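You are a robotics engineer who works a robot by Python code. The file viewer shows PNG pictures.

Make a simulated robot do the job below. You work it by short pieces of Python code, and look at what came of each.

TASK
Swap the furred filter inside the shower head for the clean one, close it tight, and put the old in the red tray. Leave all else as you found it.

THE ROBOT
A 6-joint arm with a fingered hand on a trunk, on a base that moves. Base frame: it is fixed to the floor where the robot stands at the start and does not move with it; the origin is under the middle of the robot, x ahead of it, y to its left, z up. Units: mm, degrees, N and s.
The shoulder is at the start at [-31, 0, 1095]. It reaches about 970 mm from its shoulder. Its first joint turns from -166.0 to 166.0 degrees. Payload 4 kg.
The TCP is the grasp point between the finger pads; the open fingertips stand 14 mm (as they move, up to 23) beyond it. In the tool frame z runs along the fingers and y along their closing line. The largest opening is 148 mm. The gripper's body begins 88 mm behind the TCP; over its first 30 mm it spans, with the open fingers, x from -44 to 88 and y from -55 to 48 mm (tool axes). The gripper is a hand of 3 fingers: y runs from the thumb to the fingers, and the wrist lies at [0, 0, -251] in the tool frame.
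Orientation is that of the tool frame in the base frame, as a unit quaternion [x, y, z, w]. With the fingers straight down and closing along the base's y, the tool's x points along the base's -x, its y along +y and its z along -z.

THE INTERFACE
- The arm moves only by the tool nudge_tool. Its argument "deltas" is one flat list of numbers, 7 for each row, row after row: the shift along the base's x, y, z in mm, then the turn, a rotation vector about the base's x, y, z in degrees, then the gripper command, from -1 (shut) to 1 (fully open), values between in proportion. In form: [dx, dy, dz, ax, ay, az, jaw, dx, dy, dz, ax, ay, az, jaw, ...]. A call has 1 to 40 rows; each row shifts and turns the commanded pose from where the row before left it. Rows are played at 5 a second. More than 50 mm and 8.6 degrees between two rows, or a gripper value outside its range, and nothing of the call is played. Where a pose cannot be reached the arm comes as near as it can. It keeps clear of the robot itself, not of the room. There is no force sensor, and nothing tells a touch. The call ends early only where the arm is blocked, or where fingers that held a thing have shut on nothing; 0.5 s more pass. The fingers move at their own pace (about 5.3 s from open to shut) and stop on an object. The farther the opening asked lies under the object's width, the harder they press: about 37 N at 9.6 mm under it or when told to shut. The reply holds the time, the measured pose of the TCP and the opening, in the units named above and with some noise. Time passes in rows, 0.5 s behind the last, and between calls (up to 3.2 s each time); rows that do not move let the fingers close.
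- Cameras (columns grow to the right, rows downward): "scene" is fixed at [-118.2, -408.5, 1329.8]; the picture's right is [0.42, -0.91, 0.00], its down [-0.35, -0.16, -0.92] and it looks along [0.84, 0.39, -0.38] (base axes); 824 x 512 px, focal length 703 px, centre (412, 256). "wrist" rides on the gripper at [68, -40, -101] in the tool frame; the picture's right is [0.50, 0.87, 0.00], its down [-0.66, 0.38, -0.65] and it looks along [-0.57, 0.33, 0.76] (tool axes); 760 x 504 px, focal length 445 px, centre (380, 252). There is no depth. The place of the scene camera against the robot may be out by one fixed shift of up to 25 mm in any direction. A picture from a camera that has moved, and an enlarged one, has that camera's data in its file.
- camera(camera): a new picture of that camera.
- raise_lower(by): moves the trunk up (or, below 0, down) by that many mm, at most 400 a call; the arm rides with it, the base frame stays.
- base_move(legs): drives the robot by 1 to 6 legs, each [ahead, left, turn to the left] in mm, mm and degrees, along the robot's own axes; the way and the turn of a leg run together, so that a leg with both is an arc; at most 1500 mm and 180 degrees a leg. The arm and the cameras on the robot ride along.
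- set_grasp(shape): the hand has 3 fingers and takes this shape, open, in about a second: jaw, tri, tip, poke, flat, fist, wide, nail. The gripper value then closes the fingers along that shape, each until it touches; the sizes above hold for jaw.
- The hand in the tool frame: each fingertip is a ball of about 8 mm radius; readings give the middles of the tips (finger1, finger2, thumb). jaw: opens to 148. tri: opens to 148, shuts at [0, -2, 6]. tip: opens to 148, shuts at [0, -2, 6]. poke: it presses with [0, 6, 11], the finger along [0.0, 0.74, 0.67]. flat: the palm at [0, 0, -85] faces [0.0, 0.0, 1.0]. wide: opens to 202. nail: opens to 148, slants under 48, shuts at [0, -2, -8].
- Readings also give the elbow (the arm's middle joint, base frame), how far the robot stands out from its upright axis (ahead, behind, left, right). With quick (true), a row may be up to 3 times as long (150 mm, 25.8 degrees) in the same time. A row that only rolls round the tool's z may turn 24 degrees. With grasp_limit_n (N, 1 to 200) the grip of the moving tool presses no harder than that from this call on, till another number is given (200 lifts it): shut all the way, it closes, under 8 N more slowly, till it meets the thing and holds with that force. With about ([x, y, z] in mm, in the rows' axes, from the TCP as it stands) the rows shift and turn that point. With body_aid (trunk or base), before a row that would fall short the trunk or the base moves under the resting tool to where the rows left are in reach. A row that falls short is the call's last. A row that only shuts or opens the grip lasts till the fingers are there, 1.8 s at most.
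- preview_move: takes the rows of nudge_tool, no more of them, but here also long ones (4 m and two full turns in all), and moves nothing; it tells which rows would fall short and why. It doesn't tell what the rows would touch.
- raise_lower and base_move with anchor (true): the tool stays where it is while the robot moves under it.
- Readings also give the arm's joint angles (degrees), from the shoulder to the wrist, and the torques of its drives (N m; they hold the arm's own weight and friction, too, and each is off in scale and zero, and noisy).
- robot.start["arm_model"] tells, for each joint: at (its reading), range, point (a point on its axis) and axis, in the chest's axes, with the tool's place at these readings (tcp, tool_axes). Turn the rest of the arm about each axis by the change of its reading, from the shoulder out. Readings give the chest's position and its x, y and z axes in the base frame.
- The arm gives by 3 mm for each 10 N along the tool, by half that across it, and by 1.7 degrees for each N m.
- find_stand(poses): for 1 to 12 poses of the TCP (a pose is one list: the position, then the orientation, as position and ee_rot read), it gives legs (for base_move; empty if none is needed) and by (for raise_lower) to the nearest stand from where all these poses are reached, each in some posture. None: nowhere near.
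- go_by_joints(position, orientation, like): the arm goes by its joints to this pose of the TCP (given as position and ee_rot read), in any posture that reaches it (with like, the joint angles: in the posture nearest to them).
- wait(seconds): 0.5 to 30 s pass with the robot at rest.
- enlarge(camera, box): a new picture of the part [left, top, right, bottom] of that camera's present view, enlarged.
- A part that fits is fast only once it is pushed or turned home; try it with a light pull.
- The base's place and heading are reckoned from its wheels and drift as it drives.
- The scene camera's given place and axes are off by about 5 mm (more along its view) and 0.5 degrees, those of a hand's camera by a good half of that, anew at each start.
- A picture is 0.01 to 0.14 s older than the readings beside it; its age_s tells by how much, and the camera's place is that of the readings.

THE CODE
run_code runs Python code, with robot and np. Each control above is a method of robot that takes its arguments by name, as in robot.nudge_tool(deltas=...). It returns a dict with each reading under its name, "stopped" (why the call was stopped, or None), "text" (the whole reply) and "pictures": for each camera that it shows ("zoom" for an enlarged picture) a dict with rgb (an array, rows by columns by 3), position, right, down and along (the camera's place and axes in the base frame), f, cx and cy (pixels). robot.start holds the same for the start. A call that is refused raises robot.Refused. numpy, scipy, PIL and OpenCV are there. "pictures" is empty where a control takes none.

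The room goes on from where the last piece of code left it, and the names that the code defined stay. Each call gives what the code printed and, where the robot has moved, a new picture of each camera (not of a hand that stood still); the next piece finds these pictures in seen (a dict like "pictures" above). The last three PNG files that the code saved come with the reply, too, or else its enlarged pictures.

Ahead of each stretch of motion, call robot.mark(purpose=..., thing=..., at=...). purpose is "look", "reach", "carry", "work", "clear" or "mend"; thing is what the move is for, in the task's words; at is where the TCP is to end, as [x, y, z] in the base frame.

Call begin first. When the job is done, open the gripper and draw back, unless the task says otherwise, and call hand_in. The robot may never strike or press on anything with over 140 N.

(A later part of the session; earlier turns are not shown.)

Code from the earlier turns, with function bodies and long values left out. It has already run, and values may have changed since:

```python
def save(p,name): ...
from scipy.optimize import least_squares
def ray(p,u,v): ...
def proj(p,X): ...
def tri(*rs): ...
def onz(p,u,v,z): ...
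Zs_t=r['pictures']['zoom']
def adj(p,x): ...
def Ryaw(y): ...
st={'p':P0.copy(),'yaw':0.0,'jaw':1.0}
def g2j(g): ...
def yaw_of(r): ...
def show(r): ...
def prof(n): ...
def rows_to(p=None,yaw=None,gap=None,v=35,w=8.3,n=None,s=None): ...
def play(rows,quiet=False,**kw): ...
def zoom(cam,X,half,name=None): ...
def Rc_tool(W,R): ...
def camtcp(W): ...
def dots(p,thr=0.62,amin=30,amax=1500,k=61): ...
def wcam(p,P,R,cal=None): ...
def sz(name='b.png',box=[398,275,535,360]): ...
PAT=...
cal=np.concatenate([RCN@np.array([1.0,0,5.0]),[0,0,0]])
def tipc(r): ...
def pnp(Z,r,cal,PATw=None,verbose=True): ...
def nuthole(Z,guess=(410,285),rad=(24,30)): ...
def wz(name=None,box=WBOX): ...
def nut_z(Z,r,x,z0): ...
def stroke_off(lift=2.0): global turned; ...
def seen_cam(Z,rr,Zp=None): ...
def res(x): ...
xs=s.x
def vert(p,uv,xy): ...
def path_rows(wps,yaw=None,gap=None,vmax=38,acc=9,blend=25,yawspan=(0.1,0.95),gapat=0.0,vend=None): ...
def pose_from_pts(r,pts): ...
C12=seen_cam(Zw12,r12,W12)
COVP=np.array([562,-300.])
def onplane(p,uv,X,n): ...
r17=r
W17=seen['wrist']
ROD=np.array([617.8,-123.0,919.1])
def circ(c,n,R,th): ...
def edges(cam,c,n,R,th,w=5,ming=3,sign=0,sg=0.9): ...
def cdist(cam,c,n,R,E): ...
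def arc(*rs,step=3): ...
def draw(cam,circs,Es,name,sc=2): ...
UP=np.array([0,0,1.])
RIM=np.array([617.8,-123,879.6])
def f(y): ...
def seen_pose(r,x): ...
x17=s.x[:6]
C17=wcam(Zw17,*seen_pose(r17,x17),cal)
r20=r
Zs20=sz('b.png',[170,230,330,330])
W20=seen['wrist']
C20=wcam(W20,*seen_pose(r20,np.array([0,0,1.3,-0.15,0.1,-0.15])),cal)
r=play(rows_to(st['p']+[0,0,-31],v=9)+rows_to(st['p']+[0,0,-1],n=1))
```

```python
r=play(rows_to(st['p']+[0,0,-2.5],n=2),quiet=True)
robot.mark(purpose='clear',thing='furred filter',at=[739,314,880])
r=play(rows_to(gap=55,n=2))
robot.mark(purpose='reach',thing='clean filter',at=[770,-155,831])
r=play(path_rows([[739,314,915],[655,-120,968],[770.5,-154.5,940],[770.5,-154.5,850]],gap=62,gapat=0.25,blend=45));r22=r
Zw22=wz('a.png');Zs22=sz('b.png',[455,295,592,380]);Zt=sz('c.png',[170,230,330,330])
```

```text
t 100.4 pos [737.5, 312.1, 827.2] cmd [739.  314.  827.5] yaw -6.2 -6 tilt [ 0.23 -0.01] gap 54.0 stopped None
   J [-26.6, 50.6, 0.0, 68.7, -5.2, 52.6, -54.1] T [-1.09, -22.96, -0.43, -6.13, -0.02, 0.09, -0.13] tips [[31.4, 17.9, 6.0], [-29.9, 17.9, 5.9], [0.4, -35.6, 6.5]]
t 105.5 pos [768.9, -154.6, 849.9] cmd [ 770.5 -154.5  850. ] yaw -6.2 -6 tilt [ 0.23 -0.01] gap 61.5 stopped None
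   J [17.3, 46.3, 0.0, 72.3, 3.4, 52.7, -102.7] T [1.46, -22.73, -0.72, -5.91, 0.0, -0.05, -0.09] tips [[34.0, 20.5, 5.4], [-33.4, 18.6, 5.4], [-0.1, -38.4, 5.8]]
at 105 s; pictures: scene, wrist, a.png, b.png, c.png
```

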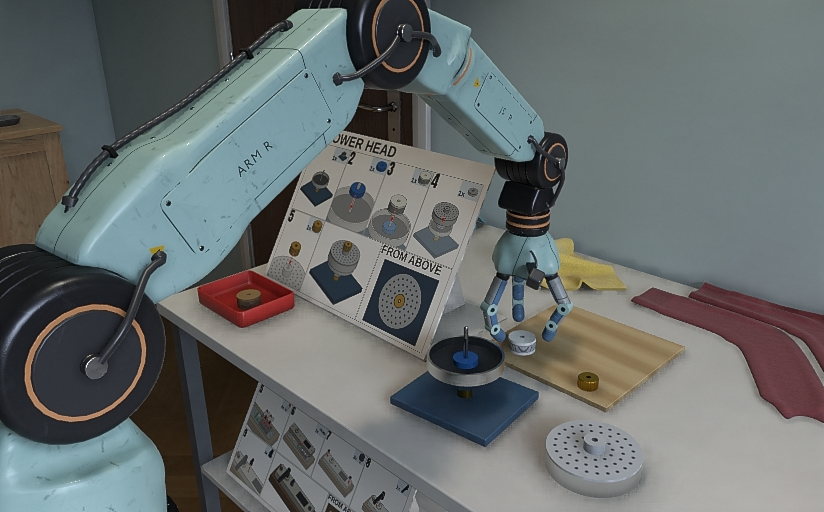

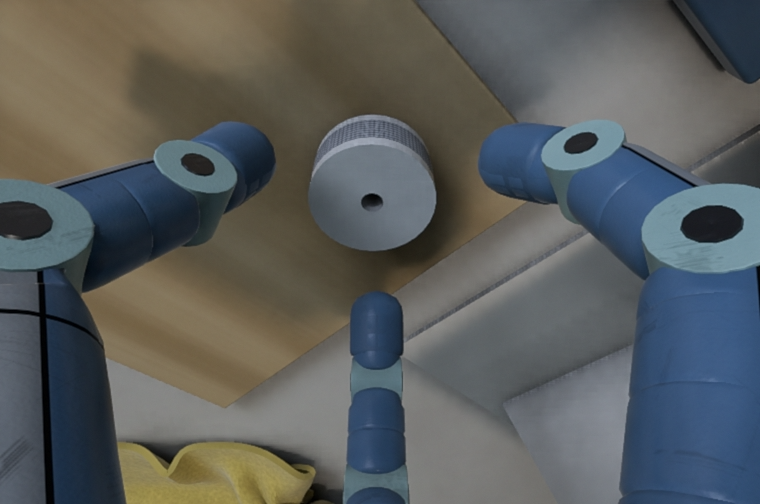

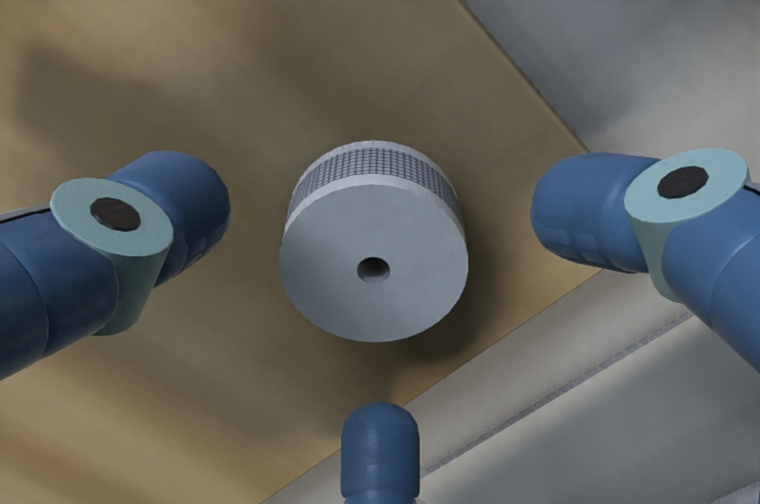

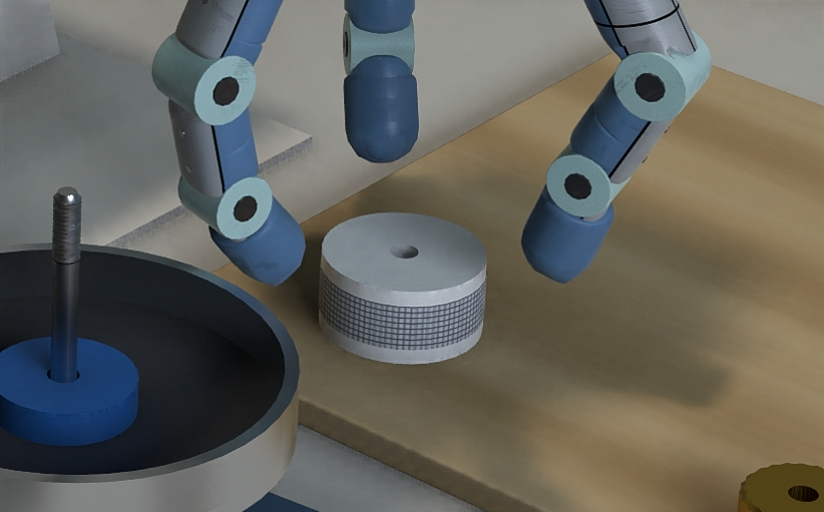

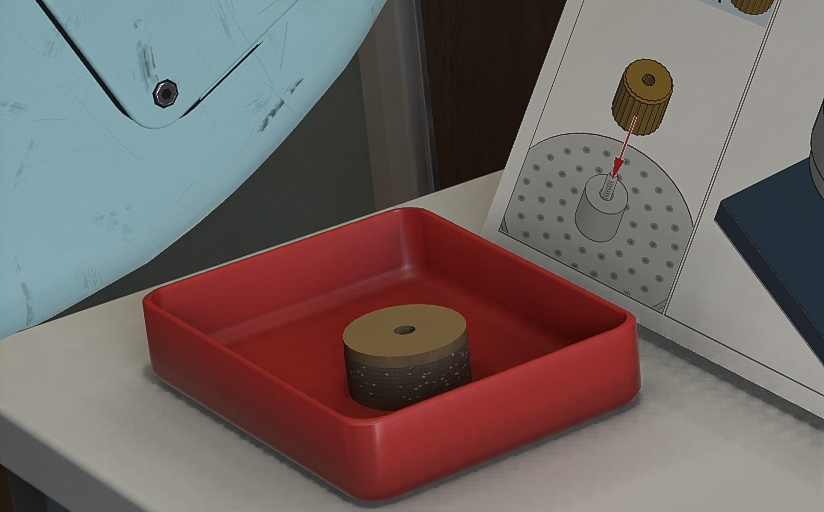

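```python
XR=np.array([0,0,0,-0.15,0.15,-0.12])
def fit_disc(cam,c0,R,ths,n=UP,w=(9,4),sign=0,free_n=False):
    y=np.r_[c0,n[0]/n[2],n[1]/n[2]]
    for ww in w:
        E=edges(cam,y[:3],[y[3],y[4],1],R,ths,w=ww,sign=sign,ming=1.5)
        if free_n: s=least_squares(lambda q:cdist(cam,q[:3],[q[3],q[4],1],R,E),y,loss='cauchy',f_scale=0.7,x_scale=[1,1,1,.05,.05]);y=s.x
        else: s=least_squares(lambda q:cdist(cam,q,n,R,E),y[:3],loss='cauchy',f_scale=0.7);y[:3]=s.x
    return y,E,np.median(np.abs(s.fun))
P,R=seen_pose(r22,XR);cam=wcam(Zw22,P,R,cal)
c0=onz(cam,373.5,270,P[2]-19)
y,E,m=fit_disc(cam,c0,19.88,arc((-80,130)));print(y,y[:3]-P,m)
y2,E2,m=fit_disc(cam,y[:3],19.88,arc((0,360)),w=(3,));print(y2[:3]-P,m)
draw(cam,[(y2[:3],UP,19.88),(y2[:3],UP,3.5),(y2[:3]-[0,0,19.7],UP,19.88)],[E2],'a.png')
```

```text
[ 772.77 -154.52  832.      0.      0.  ] [  3.87   0.08 -17.9 ] 0.06779890535085917
[  3.91   0.1  -17.94] 0.10128426211238746
at 105 s; pictures: a.png
```

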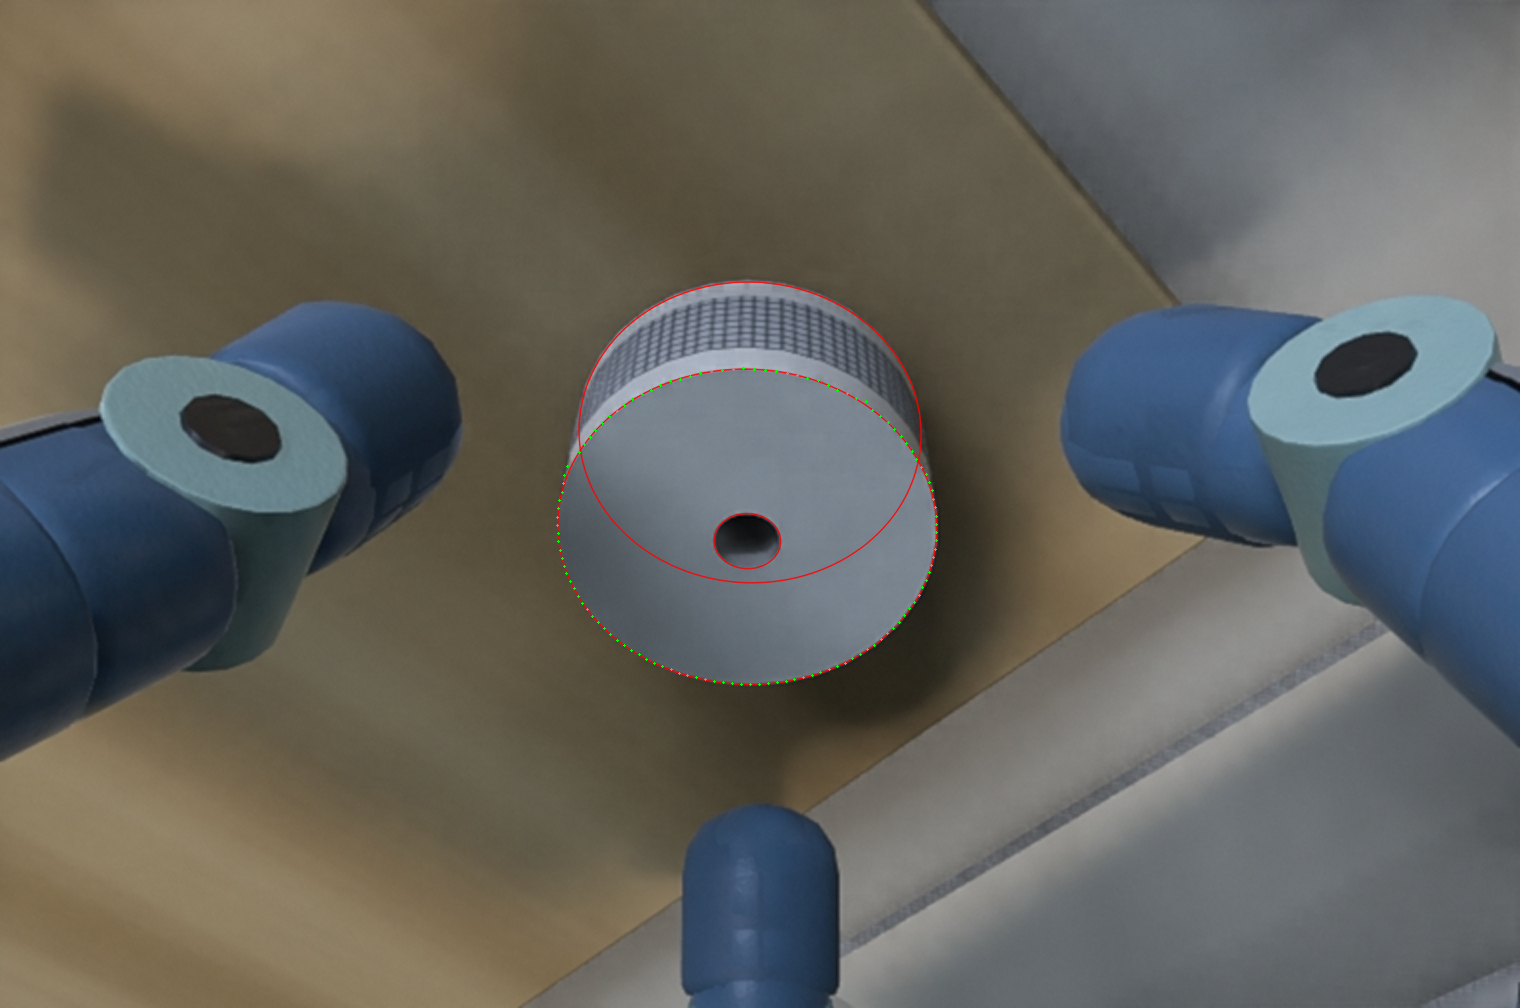

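```python
r=play(rows_to(st['p']+[3.8,0.1,-20.2],v=8)+rows_to(gap=0,n=2),grasp_limit_n=10);r23=r
Zw23=wz('c.png');print(tipc(r))
if 31<r['finger_gap']<42:
    robot.mark(purpose='carry',thing='clean filter, onto the rod',at=[618,-123,892])
    p=st['p']
    r=play(path_rows([[p[0],p[1],925],[690,-142,958],[618.7,-122.3,956],[618.7,-122.3,939.5]],blend=35,acc=7));r24=r
    Zw24=wz('a.png',[120,0,633,340]);Zs24=sz()
```

```text
t 108.1 pos [772.2, -156.2, 828.2] cmd [ 774.3 -154.4  829.8] yaw -6.2 -6 tilt [ 0.23 -0.01] gap 34.3 stopped None
   J [17.2, 48.8, 0.0, 70.9, 3.5, 51.5, -102.7] T [1.25, -22.74, -0.52, -6.46, -0.06, 0.01, -0.1] tips [[20.9, 11.8, 5.9], [-20.6, 11.8, 5.0], [0.3, -24.7, 6.5]]
(array([ 0.15, -0.55]), np.float64(24.148274095475323), array([ 771.99, -156.73,  828.2 ]))
t 111.0 pos [617.1, -123.2, 939.9] cmd [ 618.7 -122.3  939.5] yaw -6.2 -6 tilt [ 0.23 -0.01] gap 34.3 stopped None
   J [19.6, 18.5, 0.0, 108.6, 4.4, 44.3, -106.0] T [0.67, -15.33, -0.27, -5.86, -0.08, 0.08, -0.06] tips [[20.9, 11.8, 5.9], [-20.6, 11.8, 5.0], [0.3, -23.9, 5.9]]
at 111 s; pictures: scene, wrist, c.png, a.png, b.png
```

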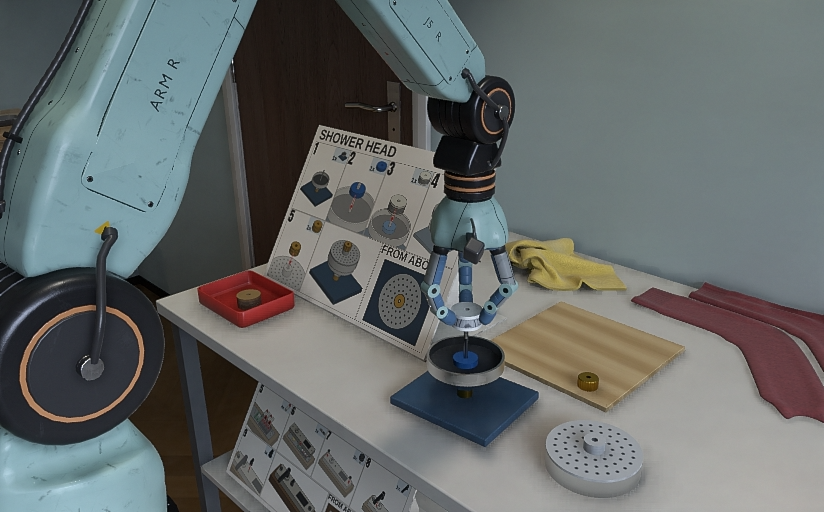

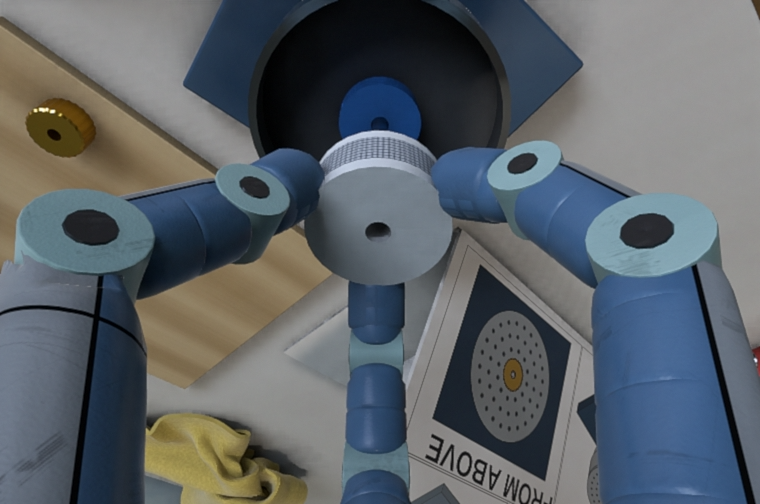

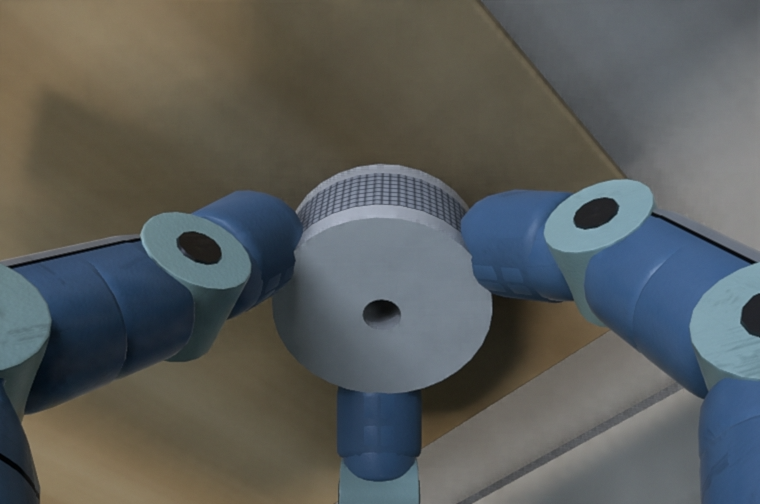

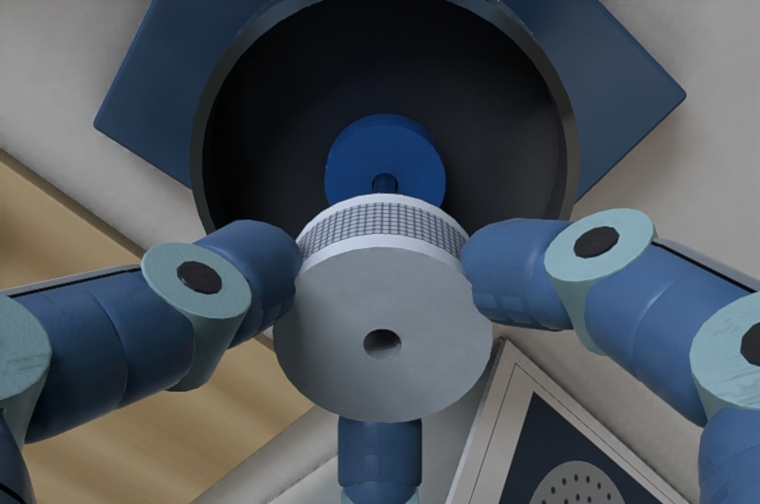

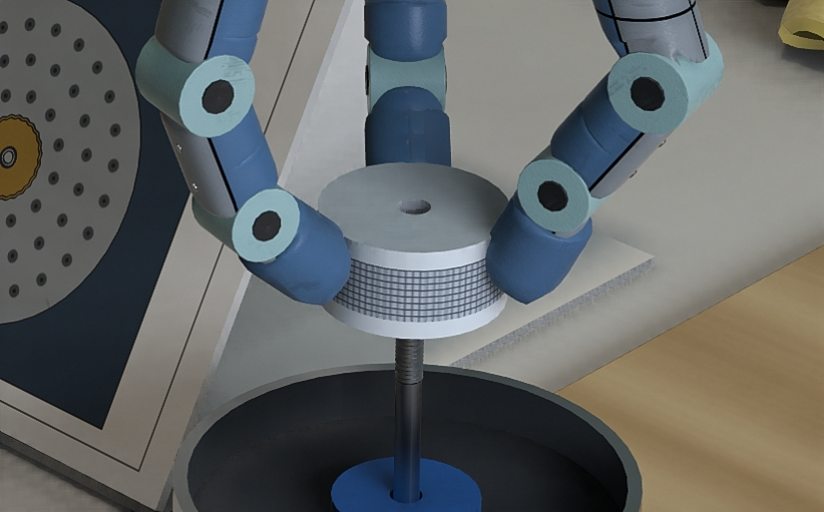

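```python
W24=seen['wrist']
LM={'bR':onz(C17,62,133,819),'bF':onz(C17,717,101,819),'foot':np.array([854.5,-104.3,814.1])}
C17f=wcam(W17,*seen_pose(r17,x17),cal)
print(LM,onz(C12,146,123,819),onz(C12,617,101,819))
LM['foot']=onz(C17f,279,382,814.1);LM['brdFL']=onz(C17f,173,418,814);LM['nut']=onz(C17f,21,164,828.5)
LM['card']=onz(C17,544.5,410.5,820.05)
pts=[(Zw24,93.5,125,LM['bR']),(Zw24,687,95,LM['bF']),(W24,285,352,LM['foot']),(W24,186,388,LM['brdFL']),(W24,53.5,135,LM['nut']),(Zw24,535.5,391.5,LM['card'])]
x=pose_from_pts(r24,pts)
SP=np.array([617.8,-123,875.8])
def hand_from_bowl(r,Z,x,pts,a1=((100,310),),a2=((95,135),(275,310)),name='a.png'):
    cam=wcam(Z,*seen_pose(r,x),cal)
    E1=edges(cam,RIM,UP,46.5,arc(*a1),w=5,sign=1,ming=1.5);E2=edges(cam,SP,UP,15.9,arc(*a2),w=5)
    def f(y):
        P,R=seen_pose(r,y);cam=wcam(Z,P,R,cal)
        return np.concatenate([cdist(cam,RIM,UP,y[6],E1),cdist(cam,SP+[y[8],y[9],0],UP,y[7],E2)]+[(proj(wcam(Zq,P,R,cal),X)-[u,v])*445/Zq['f']/0.6 for Zq,u,v,X in pts]+[(y[3:6]-XR[3:])/0.25,[(y[6]-46.5)/0.3],y[8:]/0.3])
    s=least_squares(f,np.r_[x,46.5,15.9,0,0],loss='soft_l1');print('hand',seen_pose(r,s.x)[0],s.x,round(s.cost,1))
    return s.x[:6],[(RIM,UP,s.x[6]),(SP+[*s.x[8:],0],UP,s.x[7])],[E1,E2]
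x24,cs,Es=hand_from_bowl(r24,Zw24,x,pts)
P,R=seen_pose(r24,x24);cam=wcam(Zw24,P,R,cal)
c0=onz(cam,382,343,P[2]+2.5)
y,E,m=fit_disc(cam,c0,19.88,arc((-70,115),(160,250)),free_n=True,w=(6,3));print(y,np.degrees(y[3:]),m)
n=np.array([y[3],y[4],1]);n/=np.linalg.norm(n);bot=y[:3]-19.9*n;print('bottom',bot,'to rod',ROD-bot)
yb,Eb,m=fit_disc(cam,bot,19.88,arc((160,250)),n=n,w=(4,3));print(yb)
draw(cam,cs+[(y[:3],n,19.88),(bot,n,19.88)],Es+[E,Eb],'a.png')
sc=adj(Zs24,xs);print(tri(ray(cam,*proj(cam,y[:3])),ray(sc,415,207)))
draw(sc,[(y[:3],n,19.88),(y[:3],n,3.5),(bot,n,19.88),(bot,n,3.5),(ROD,UP,1.8),(ROD-[0,0,15],UP,3)],[],'b.png')
```

```text
{'bR': array([ 661.43, -209.9 ,  819.  ]), 'bF': array([573.87, -36.09, 819.  ]), 'foot': array([ 854.5, -104.3,  814.1])} [ 660.99 -209.95  819.  ] [574.16 -36.78 819.  ]
seen TCP [ 617.94 -123.88  940.97] [ 0.84 -0.68  1.07 -0.12  0.34 -0.05] 6.0
hand [ 617.62 -123.88  940.84] [ 0.52 -0.68  0.94 -0.12  0.26 -0.05 46.25 15.86 -0.45 -0.1 ] 8.4
[ 616.29 -123.88  943.99   -0.01   -0.02] [-0.61 -0.95] 0.12754986481382366
bottom [ 616.5  -123.55  924.1 ] to rod [ 1.3   0.55 -5.  ]
[ 616.13 -123.77  924.77   -0.01   -0.02]
(array([ 616.01, -124.05,  944.4 ]), [0.04, 0.04])
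at 111 s; pictures: a.png, b.png
```

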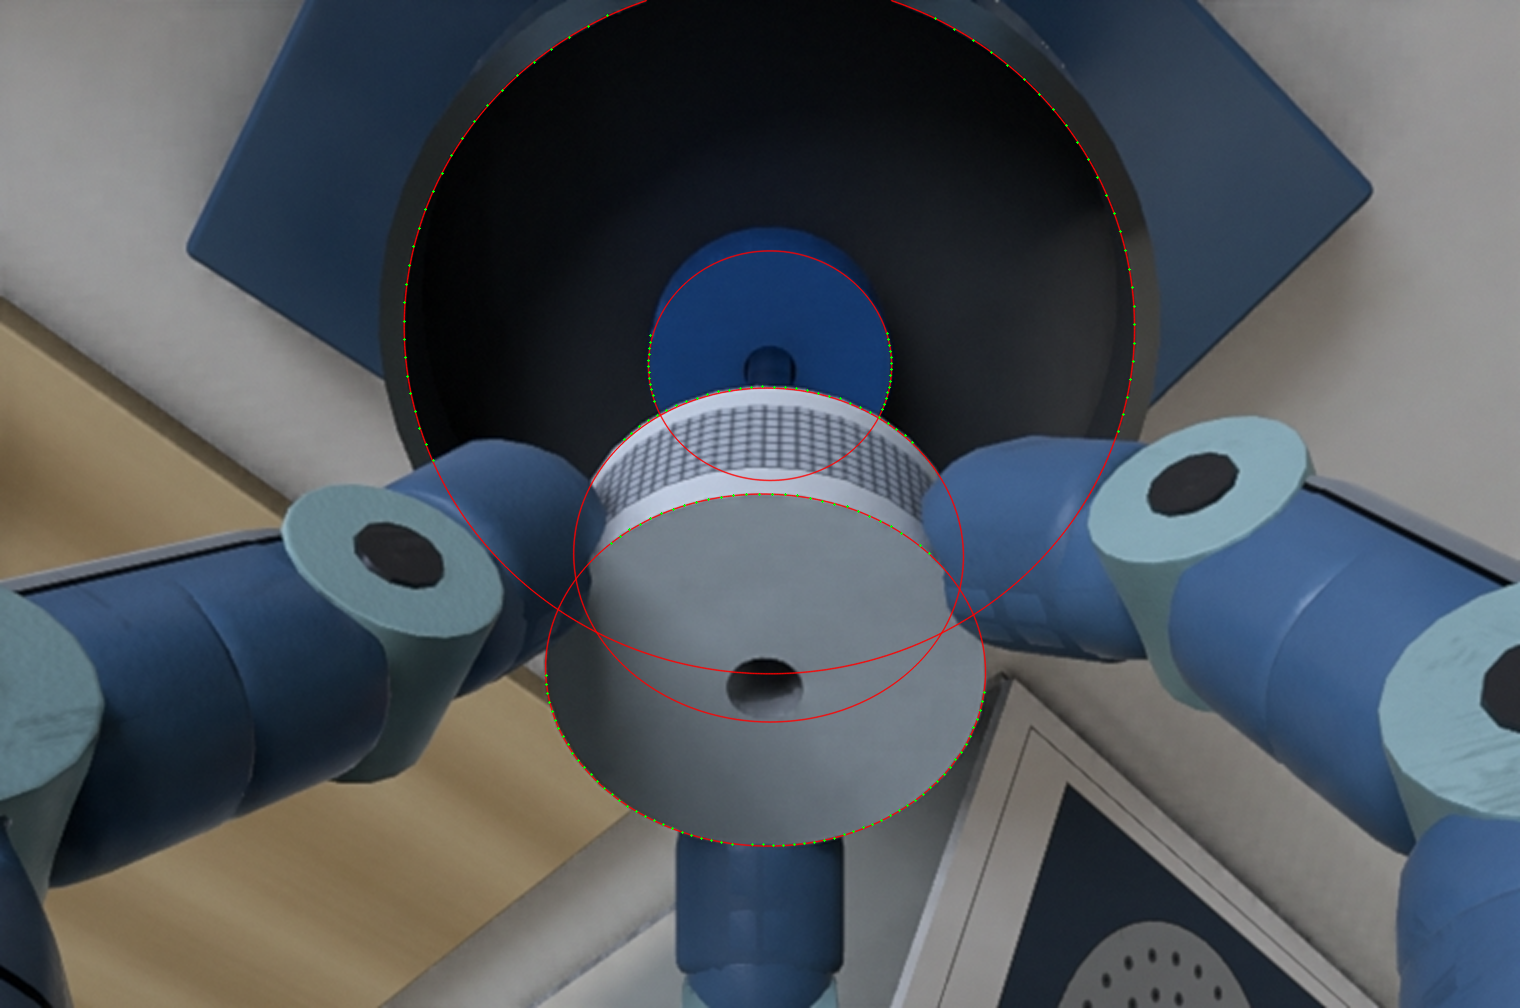

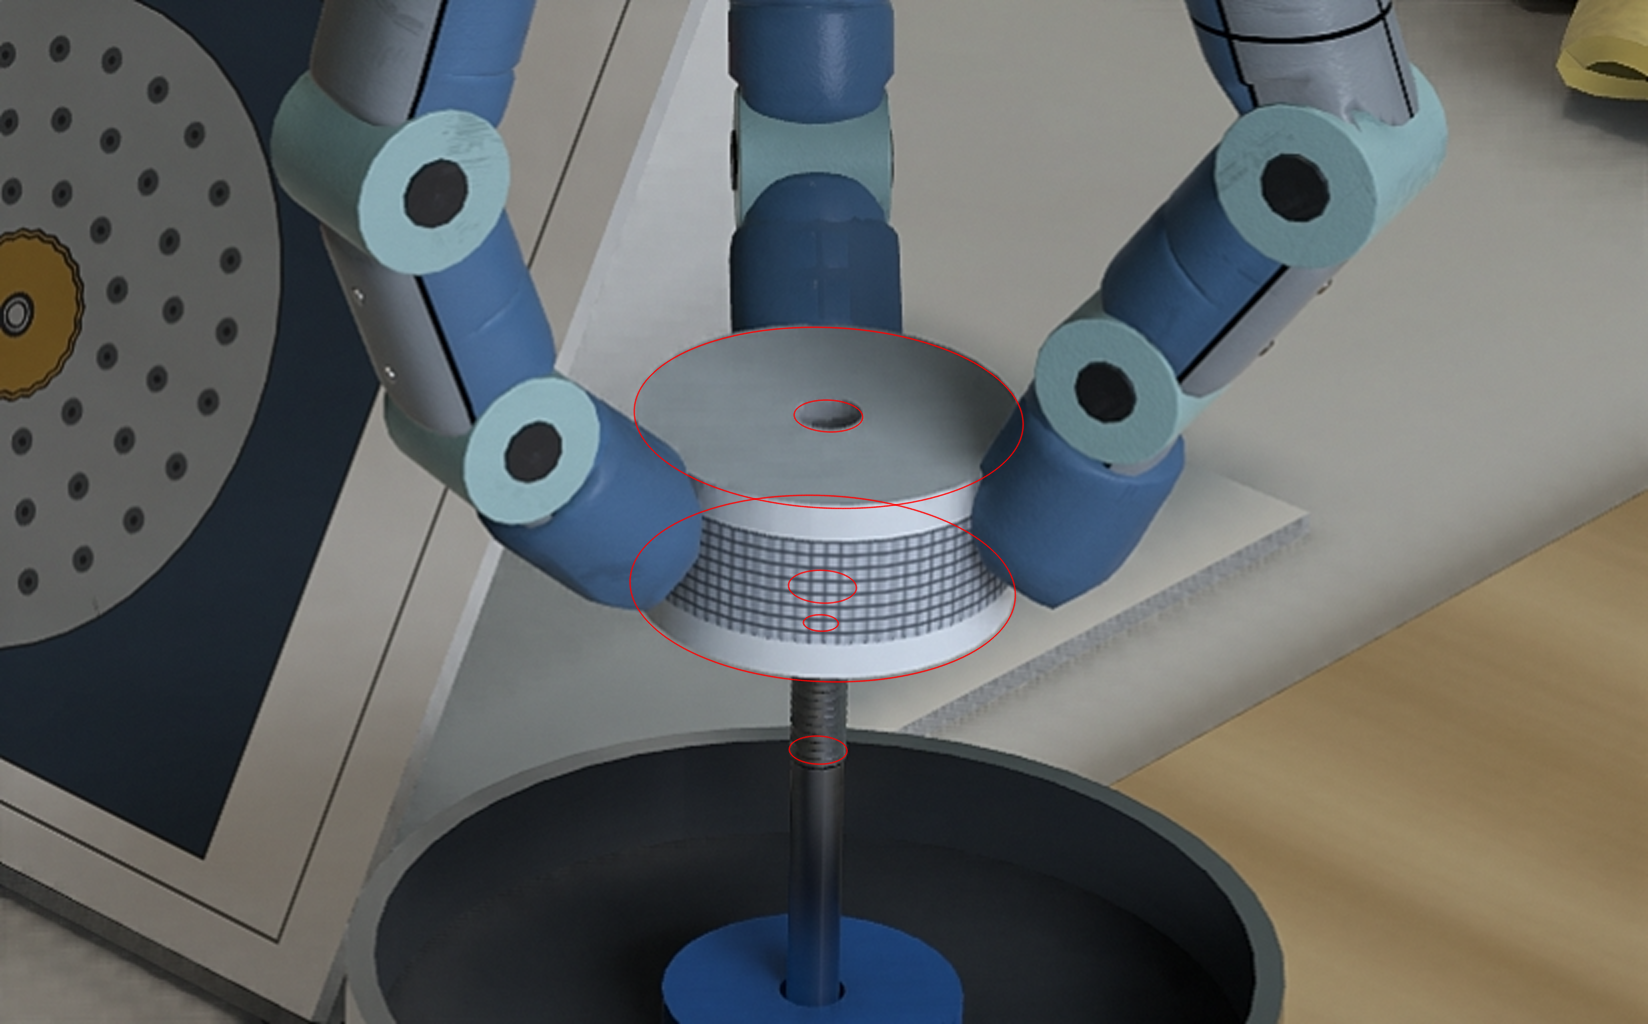

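```python
r=play(rows_to(st['p']+[1.3,0.7,-3],n=2)+rows_to(st['p']+[0,0,-7],n=4));r25=r
Zw25=wz('a.png',[120,0,633,340]);Zs25=sz()
cam=wcam(Zw25,*seen_pose(r24,x24),cal)
y25,E,m=fit_disc(cam,y[:3],19.88,arc((-70,115),(160,250)),free_n=True,w=(8,3));print('shift in hand',y25[:3]-y[:3],np.degrees(y25[3:]),m)
```

```text
t 112.5 pos [619.3, -124.1, 929.2] cmd [ 620.  -121.6  929.5] yaw -6.2 -6 tilt [ 0.23 -0.01] gap 34.1 stopped None
   J [19.4, 19.7, 0.0, 108.8, 4.5, 42.8, -106.0] T [1.04, -15.39, -0.71, -5.43, -0.02, -0.01, -0.07] tips [[20.9, 11.8, 5.9], [-20.9, 12.2, 5.9], [0.3, -23.9, 5.9]]
shift in hand [ 0.12  0.16 -0.1 ] [-0.28 -0.73] 0.13459944189869386
at 113 s; pictures: scene, wrist, a.png, b.png
```

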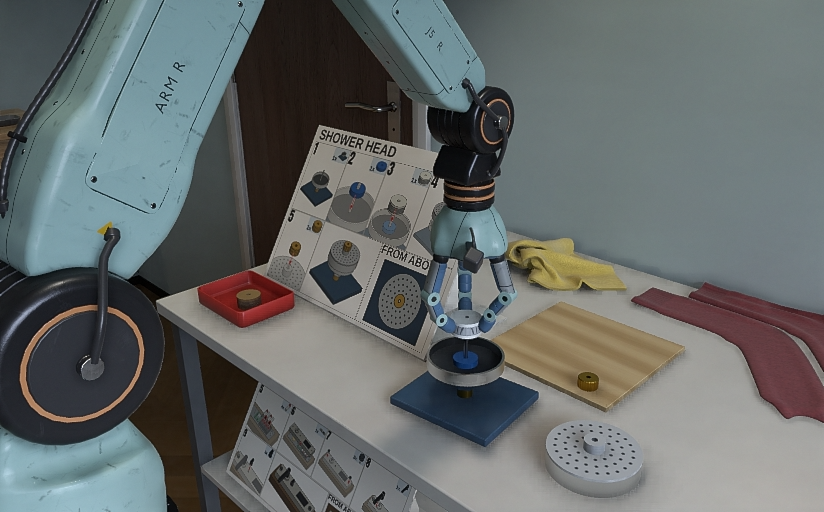

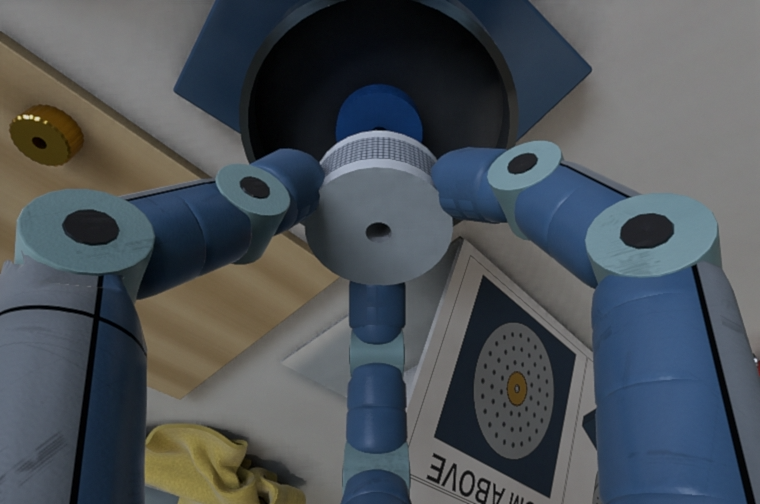

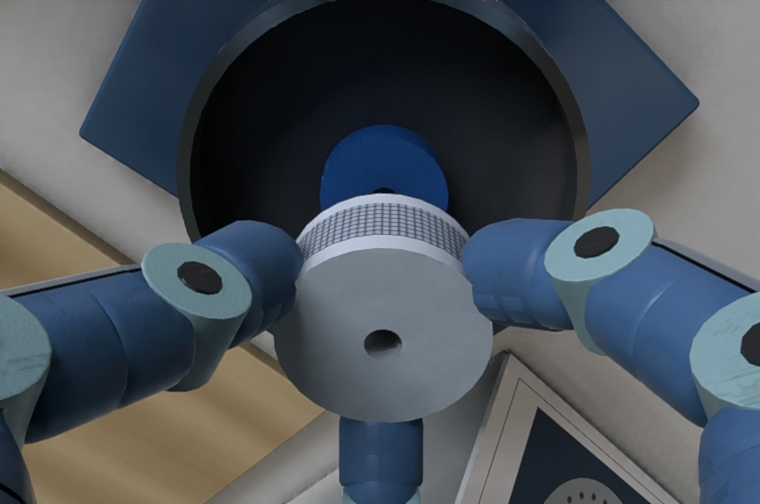

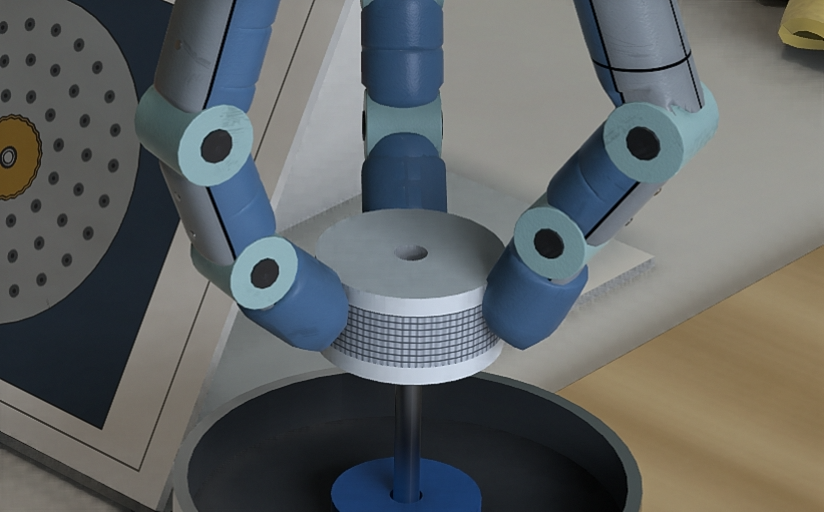

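```python
r=play(rows_to(st['p']+[-0.3,0,-37.5],v=7)+rows_to(st['p']+[0,0,-1.2],n=1));r26=r
Zw26=wz('c.png',[120,0,633,340])
cam=wcam(Zw26,*seen_pose(r24,x24),cal)
y26,E,m=fit_disc(cam,y[:3],19.88,arc((-70,5),(45,115),(160,250)),free_n=True,w=(8,3));print('shift in hand',y26[:3]-y[:3],np.degrees(y26[3:]),m)
if np.linalg.norm(y26[:3]-y[:3])<2.5:
    robot.mark(purpose='clear',thing='clean filter',at=[618,-123,950])
    r=play(rows_to(st['p']+[0,0,2],gap=62,n=3));r27=r
Zw27=wz('a.png');Zs27=sz('b.png',[415,305,552,390])
```

```text
t 114.8 pos [619.3, -122.5, 890.9] cmd [ 619.7 -121.6  890.8] yaw -6.2 -6 tilt [ 0.23 -0.01] gap 34.0 stopped None
   J [19.1, 23.8, 0.0, 110.0, 4.9, 37.6, -106.3] T [0.96, -15.65, -0.52, -4.91, 0.0, 0.13, -0.09] tips [[20.3, 13.3, 5.6], [-20.9, 12.2, 5.9], [0.0, -23.9, 4.7]]
shift in hand [0.25 0.41 0.44] [0.18 0.02] 0.1089642430611778
t 116.5 pos [619.9, -122.4, 892.1] cmd [ 619.7 -121.6  892.8] yaw -6.2 -6 tilt [ 0.23 -0.01] gap 62.3 stopped None
   J [19.1, 23.5, 0.0, 109.9, 4.9, 37.9, -106.2] T [1.03, -16.51, -0.54, -5.25, -0.06, 0.12, -0.08] tips [[34.3, 19.9, 5.6], [-33.7, 20.3, 5.5], [0.4, -39.0, 6.8]]
at 116 s; pictures: scene, wrist, c.png, a.png, b.png
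```

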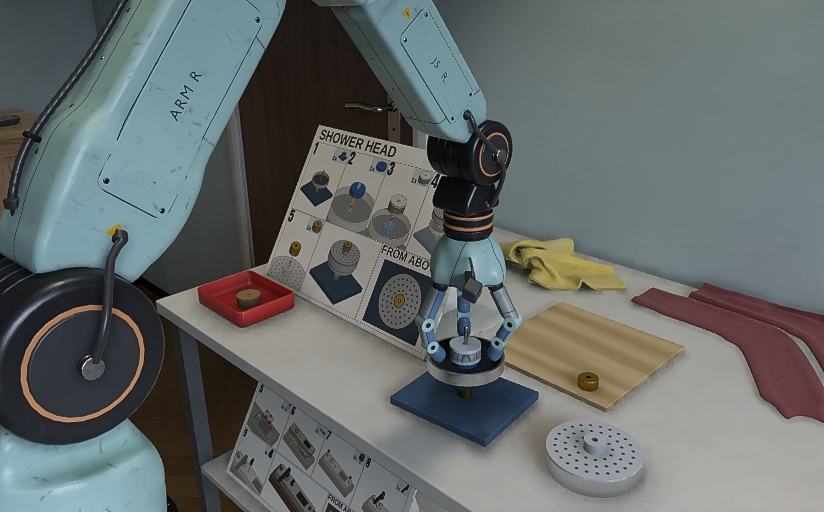

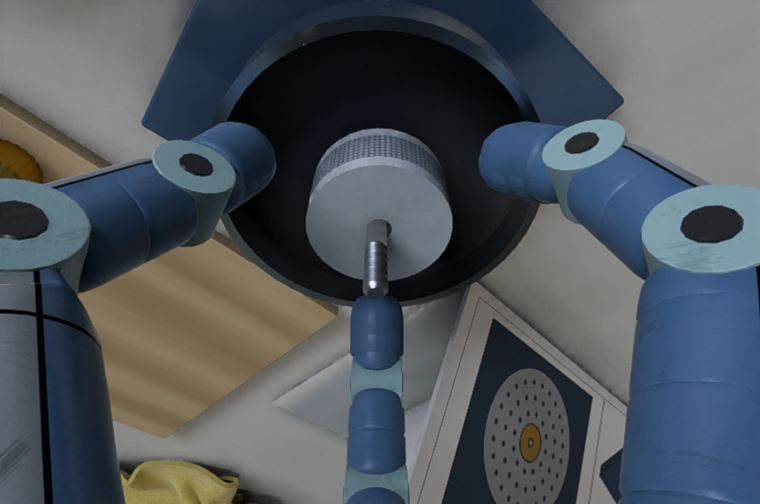

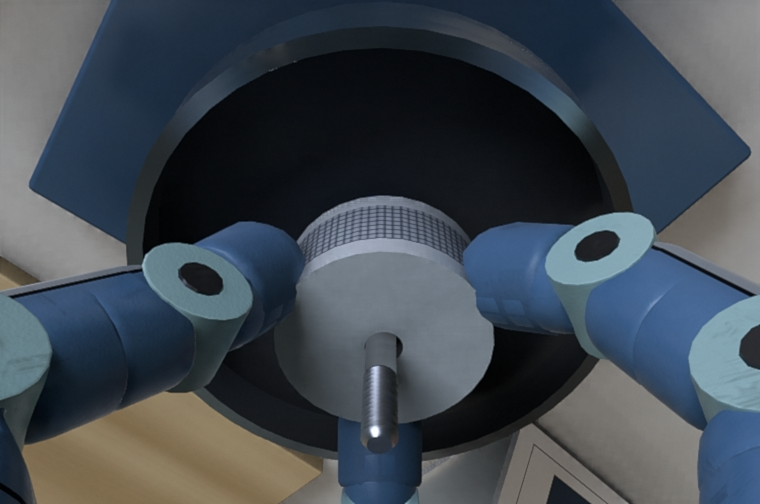

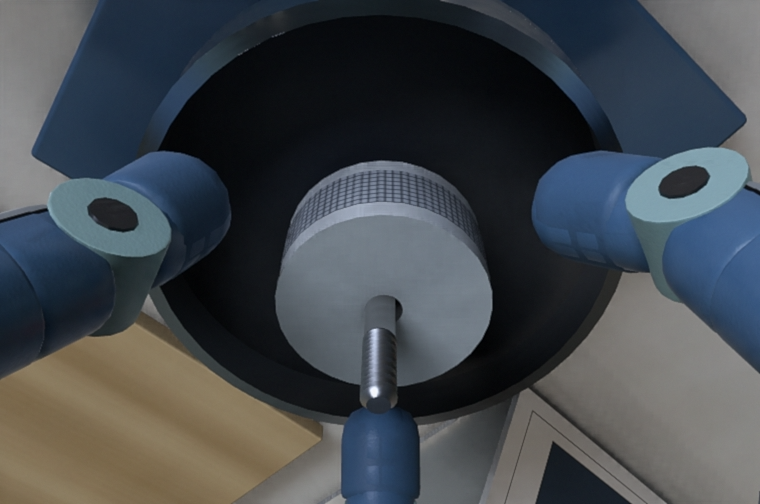

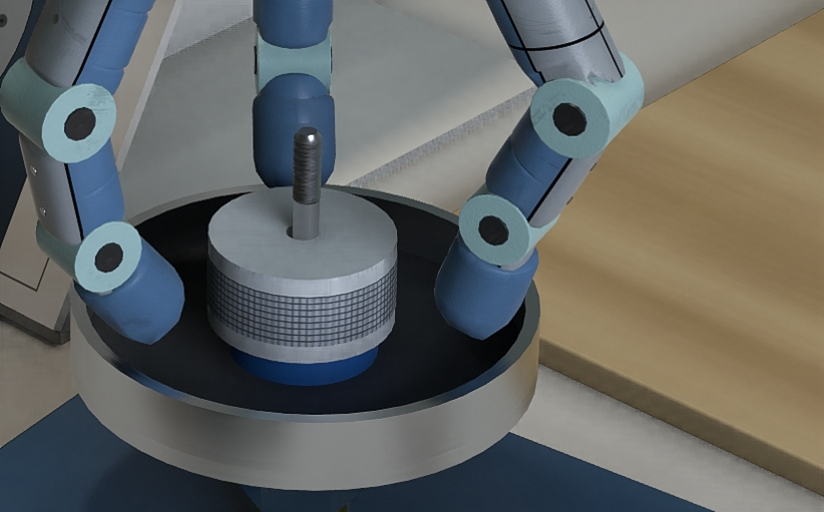

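```python
robot.mark(purpose='reach',thing='cover of the shower head',at=[562,-300,826])
p=st['p']
r=play(path_rows([[p[0],p[1],956],[580,-245,955],[*COVP,900],[*COVP,829]],gap=130,gapat=0.28,blend=25));r28=r
Zw28=wz('a.png',[120,40,633,380])
PATc=PAT+np.array([561.5,-301.5,831.])
x,X,U=pnp(Zw28,r,cal,PATw=PATc);print('cover - tcp',np.array([561.5,-301.5,831.])-seen_pose(r,x)[0])
Zs28=sz('b.png',[415,305,552,390])
```

```text
t 119.5 pos [561.0, -301.3, 828.5] cmd [ 562. -300.  829.] yaw -6.2 -6 tilt [ 0.23 -0.01] gap 128.8 stopped None
   J [40.3, 36.2, 0.0, 102.3, 10.4, 35.0, -132.0] T [2.05, -19.04, -0.74, -4.73, -0.03, -0.09, -0.07] tips [[62.7, 36.1, 6.0], [-64.0, 37.2, 5.6], [-0.6, -73.0, 5.5]]
n 50 rms 0.21 seen TCP [ 563.38 -300.76  831.84] seen-read [ 2.38  0.54  3.34 -0.13  0.21 -0.03]
cover - tcp [-1.88 -0.74 -0.84]
at 119 s; pictures: scene, wrist, a.png, b.png
```

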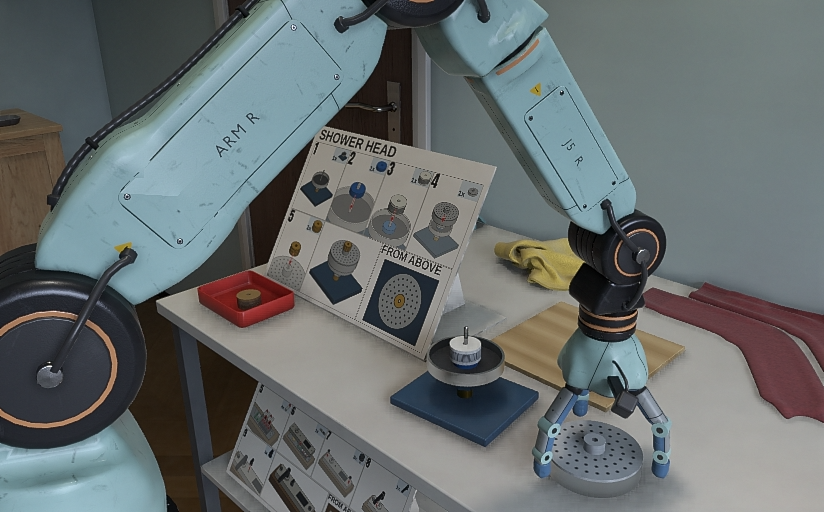

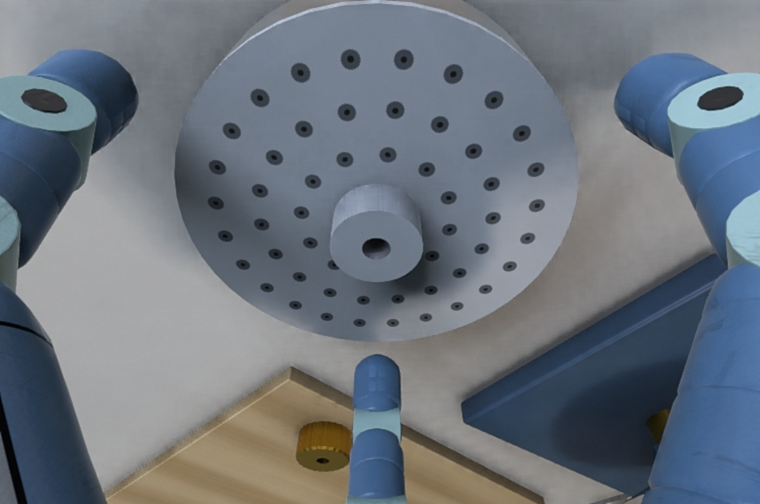

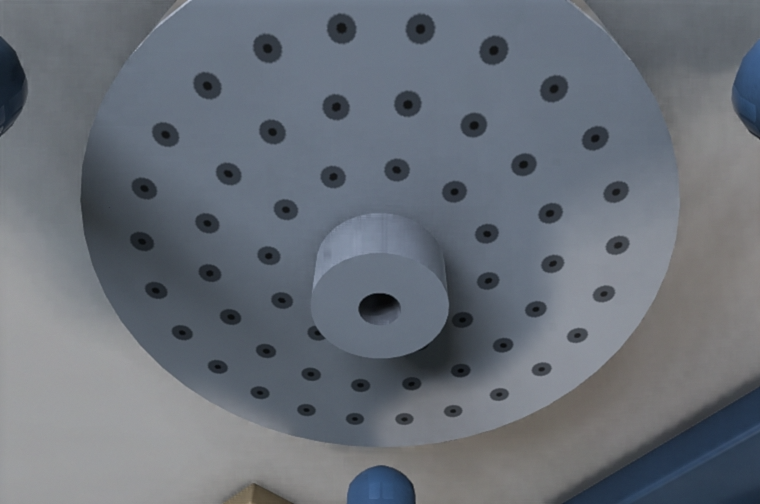

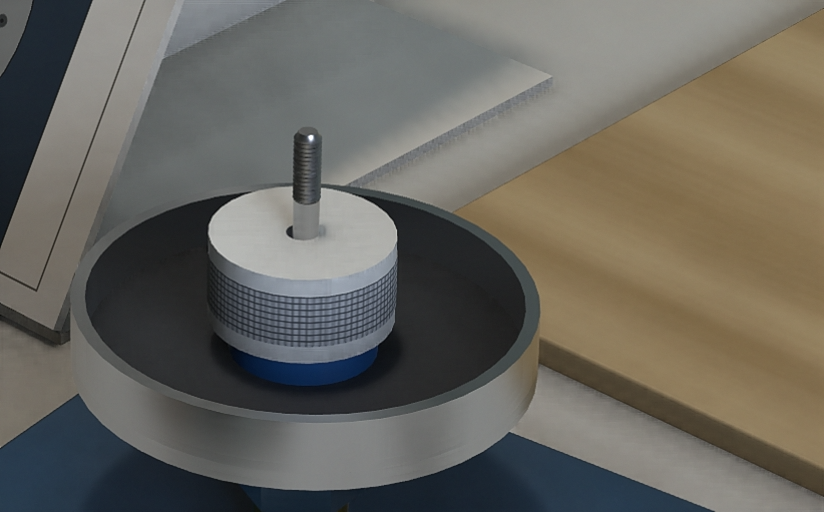

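```python
r=play(rows_to(st['p']+[-1.8,-0.6,-5.2],n=2)+rows_to(gap=0,n=2),grasp_limit_n=15);r29=r
print(tipc(r))
if 97<r['finger_gap']<110:
    robot.mark(purpose='carry',thing='cover, back onto the shower head',at=[618,-123,893])
    p=st['p']
    r=play(path_rows([[p[0],p[1],920],[578,-250,958],[619,-121.8,957],[619,-121.8,922]],blend=22,acc=8));r30=r
    Zw30=wz('a.png',[120,40,633,380]);Zs30=sz('b.png',[400,285,537,370])
```

```text
t 122.0 pos [559.1, -301.7, 824.7] cmd [ 560.2 -300.6  823.8] yaw -6.2 -6 tilt [ 0.23 -0.01] gap 98.6 stopped None
   J [40.4, 36.6, 0.0, 102.7, 10.7, 34.2, -132.4] T [2.37, -18.41, -0.43, -5.16, -0.09, 0.02, -0.07] tips [[48.0, 27.6, 6.0], [-47.6, 27.8, 5.8], [-0.1, -64.5, 5.8]]
(array([ 0.13, -6.01]), np.float64(58.49091823428929), array([ 558.32, -307.66,  824.7 ]))
t 124.9 pos [617.7, -120.9, 921.3] cmd [ 619.  -121.8  922. ] yaw -6.2 -6 tilt [ 0.23 -0.01] gap 98.3 stopped None
   J [19.2, 20.4, 0.0, 109.3, 4.5, 41.7, -105.8] T [1.3, -16.43, -0.39, -5.38, 0.1, -0.03, -0.13] tips [[48.0, 27.6, 6.0], [-47.6, 27.8, 5.8], [-0.1, -64.5, 5.8]]
at 125 s; pictures: scene, wrist, a.png, b.png
```

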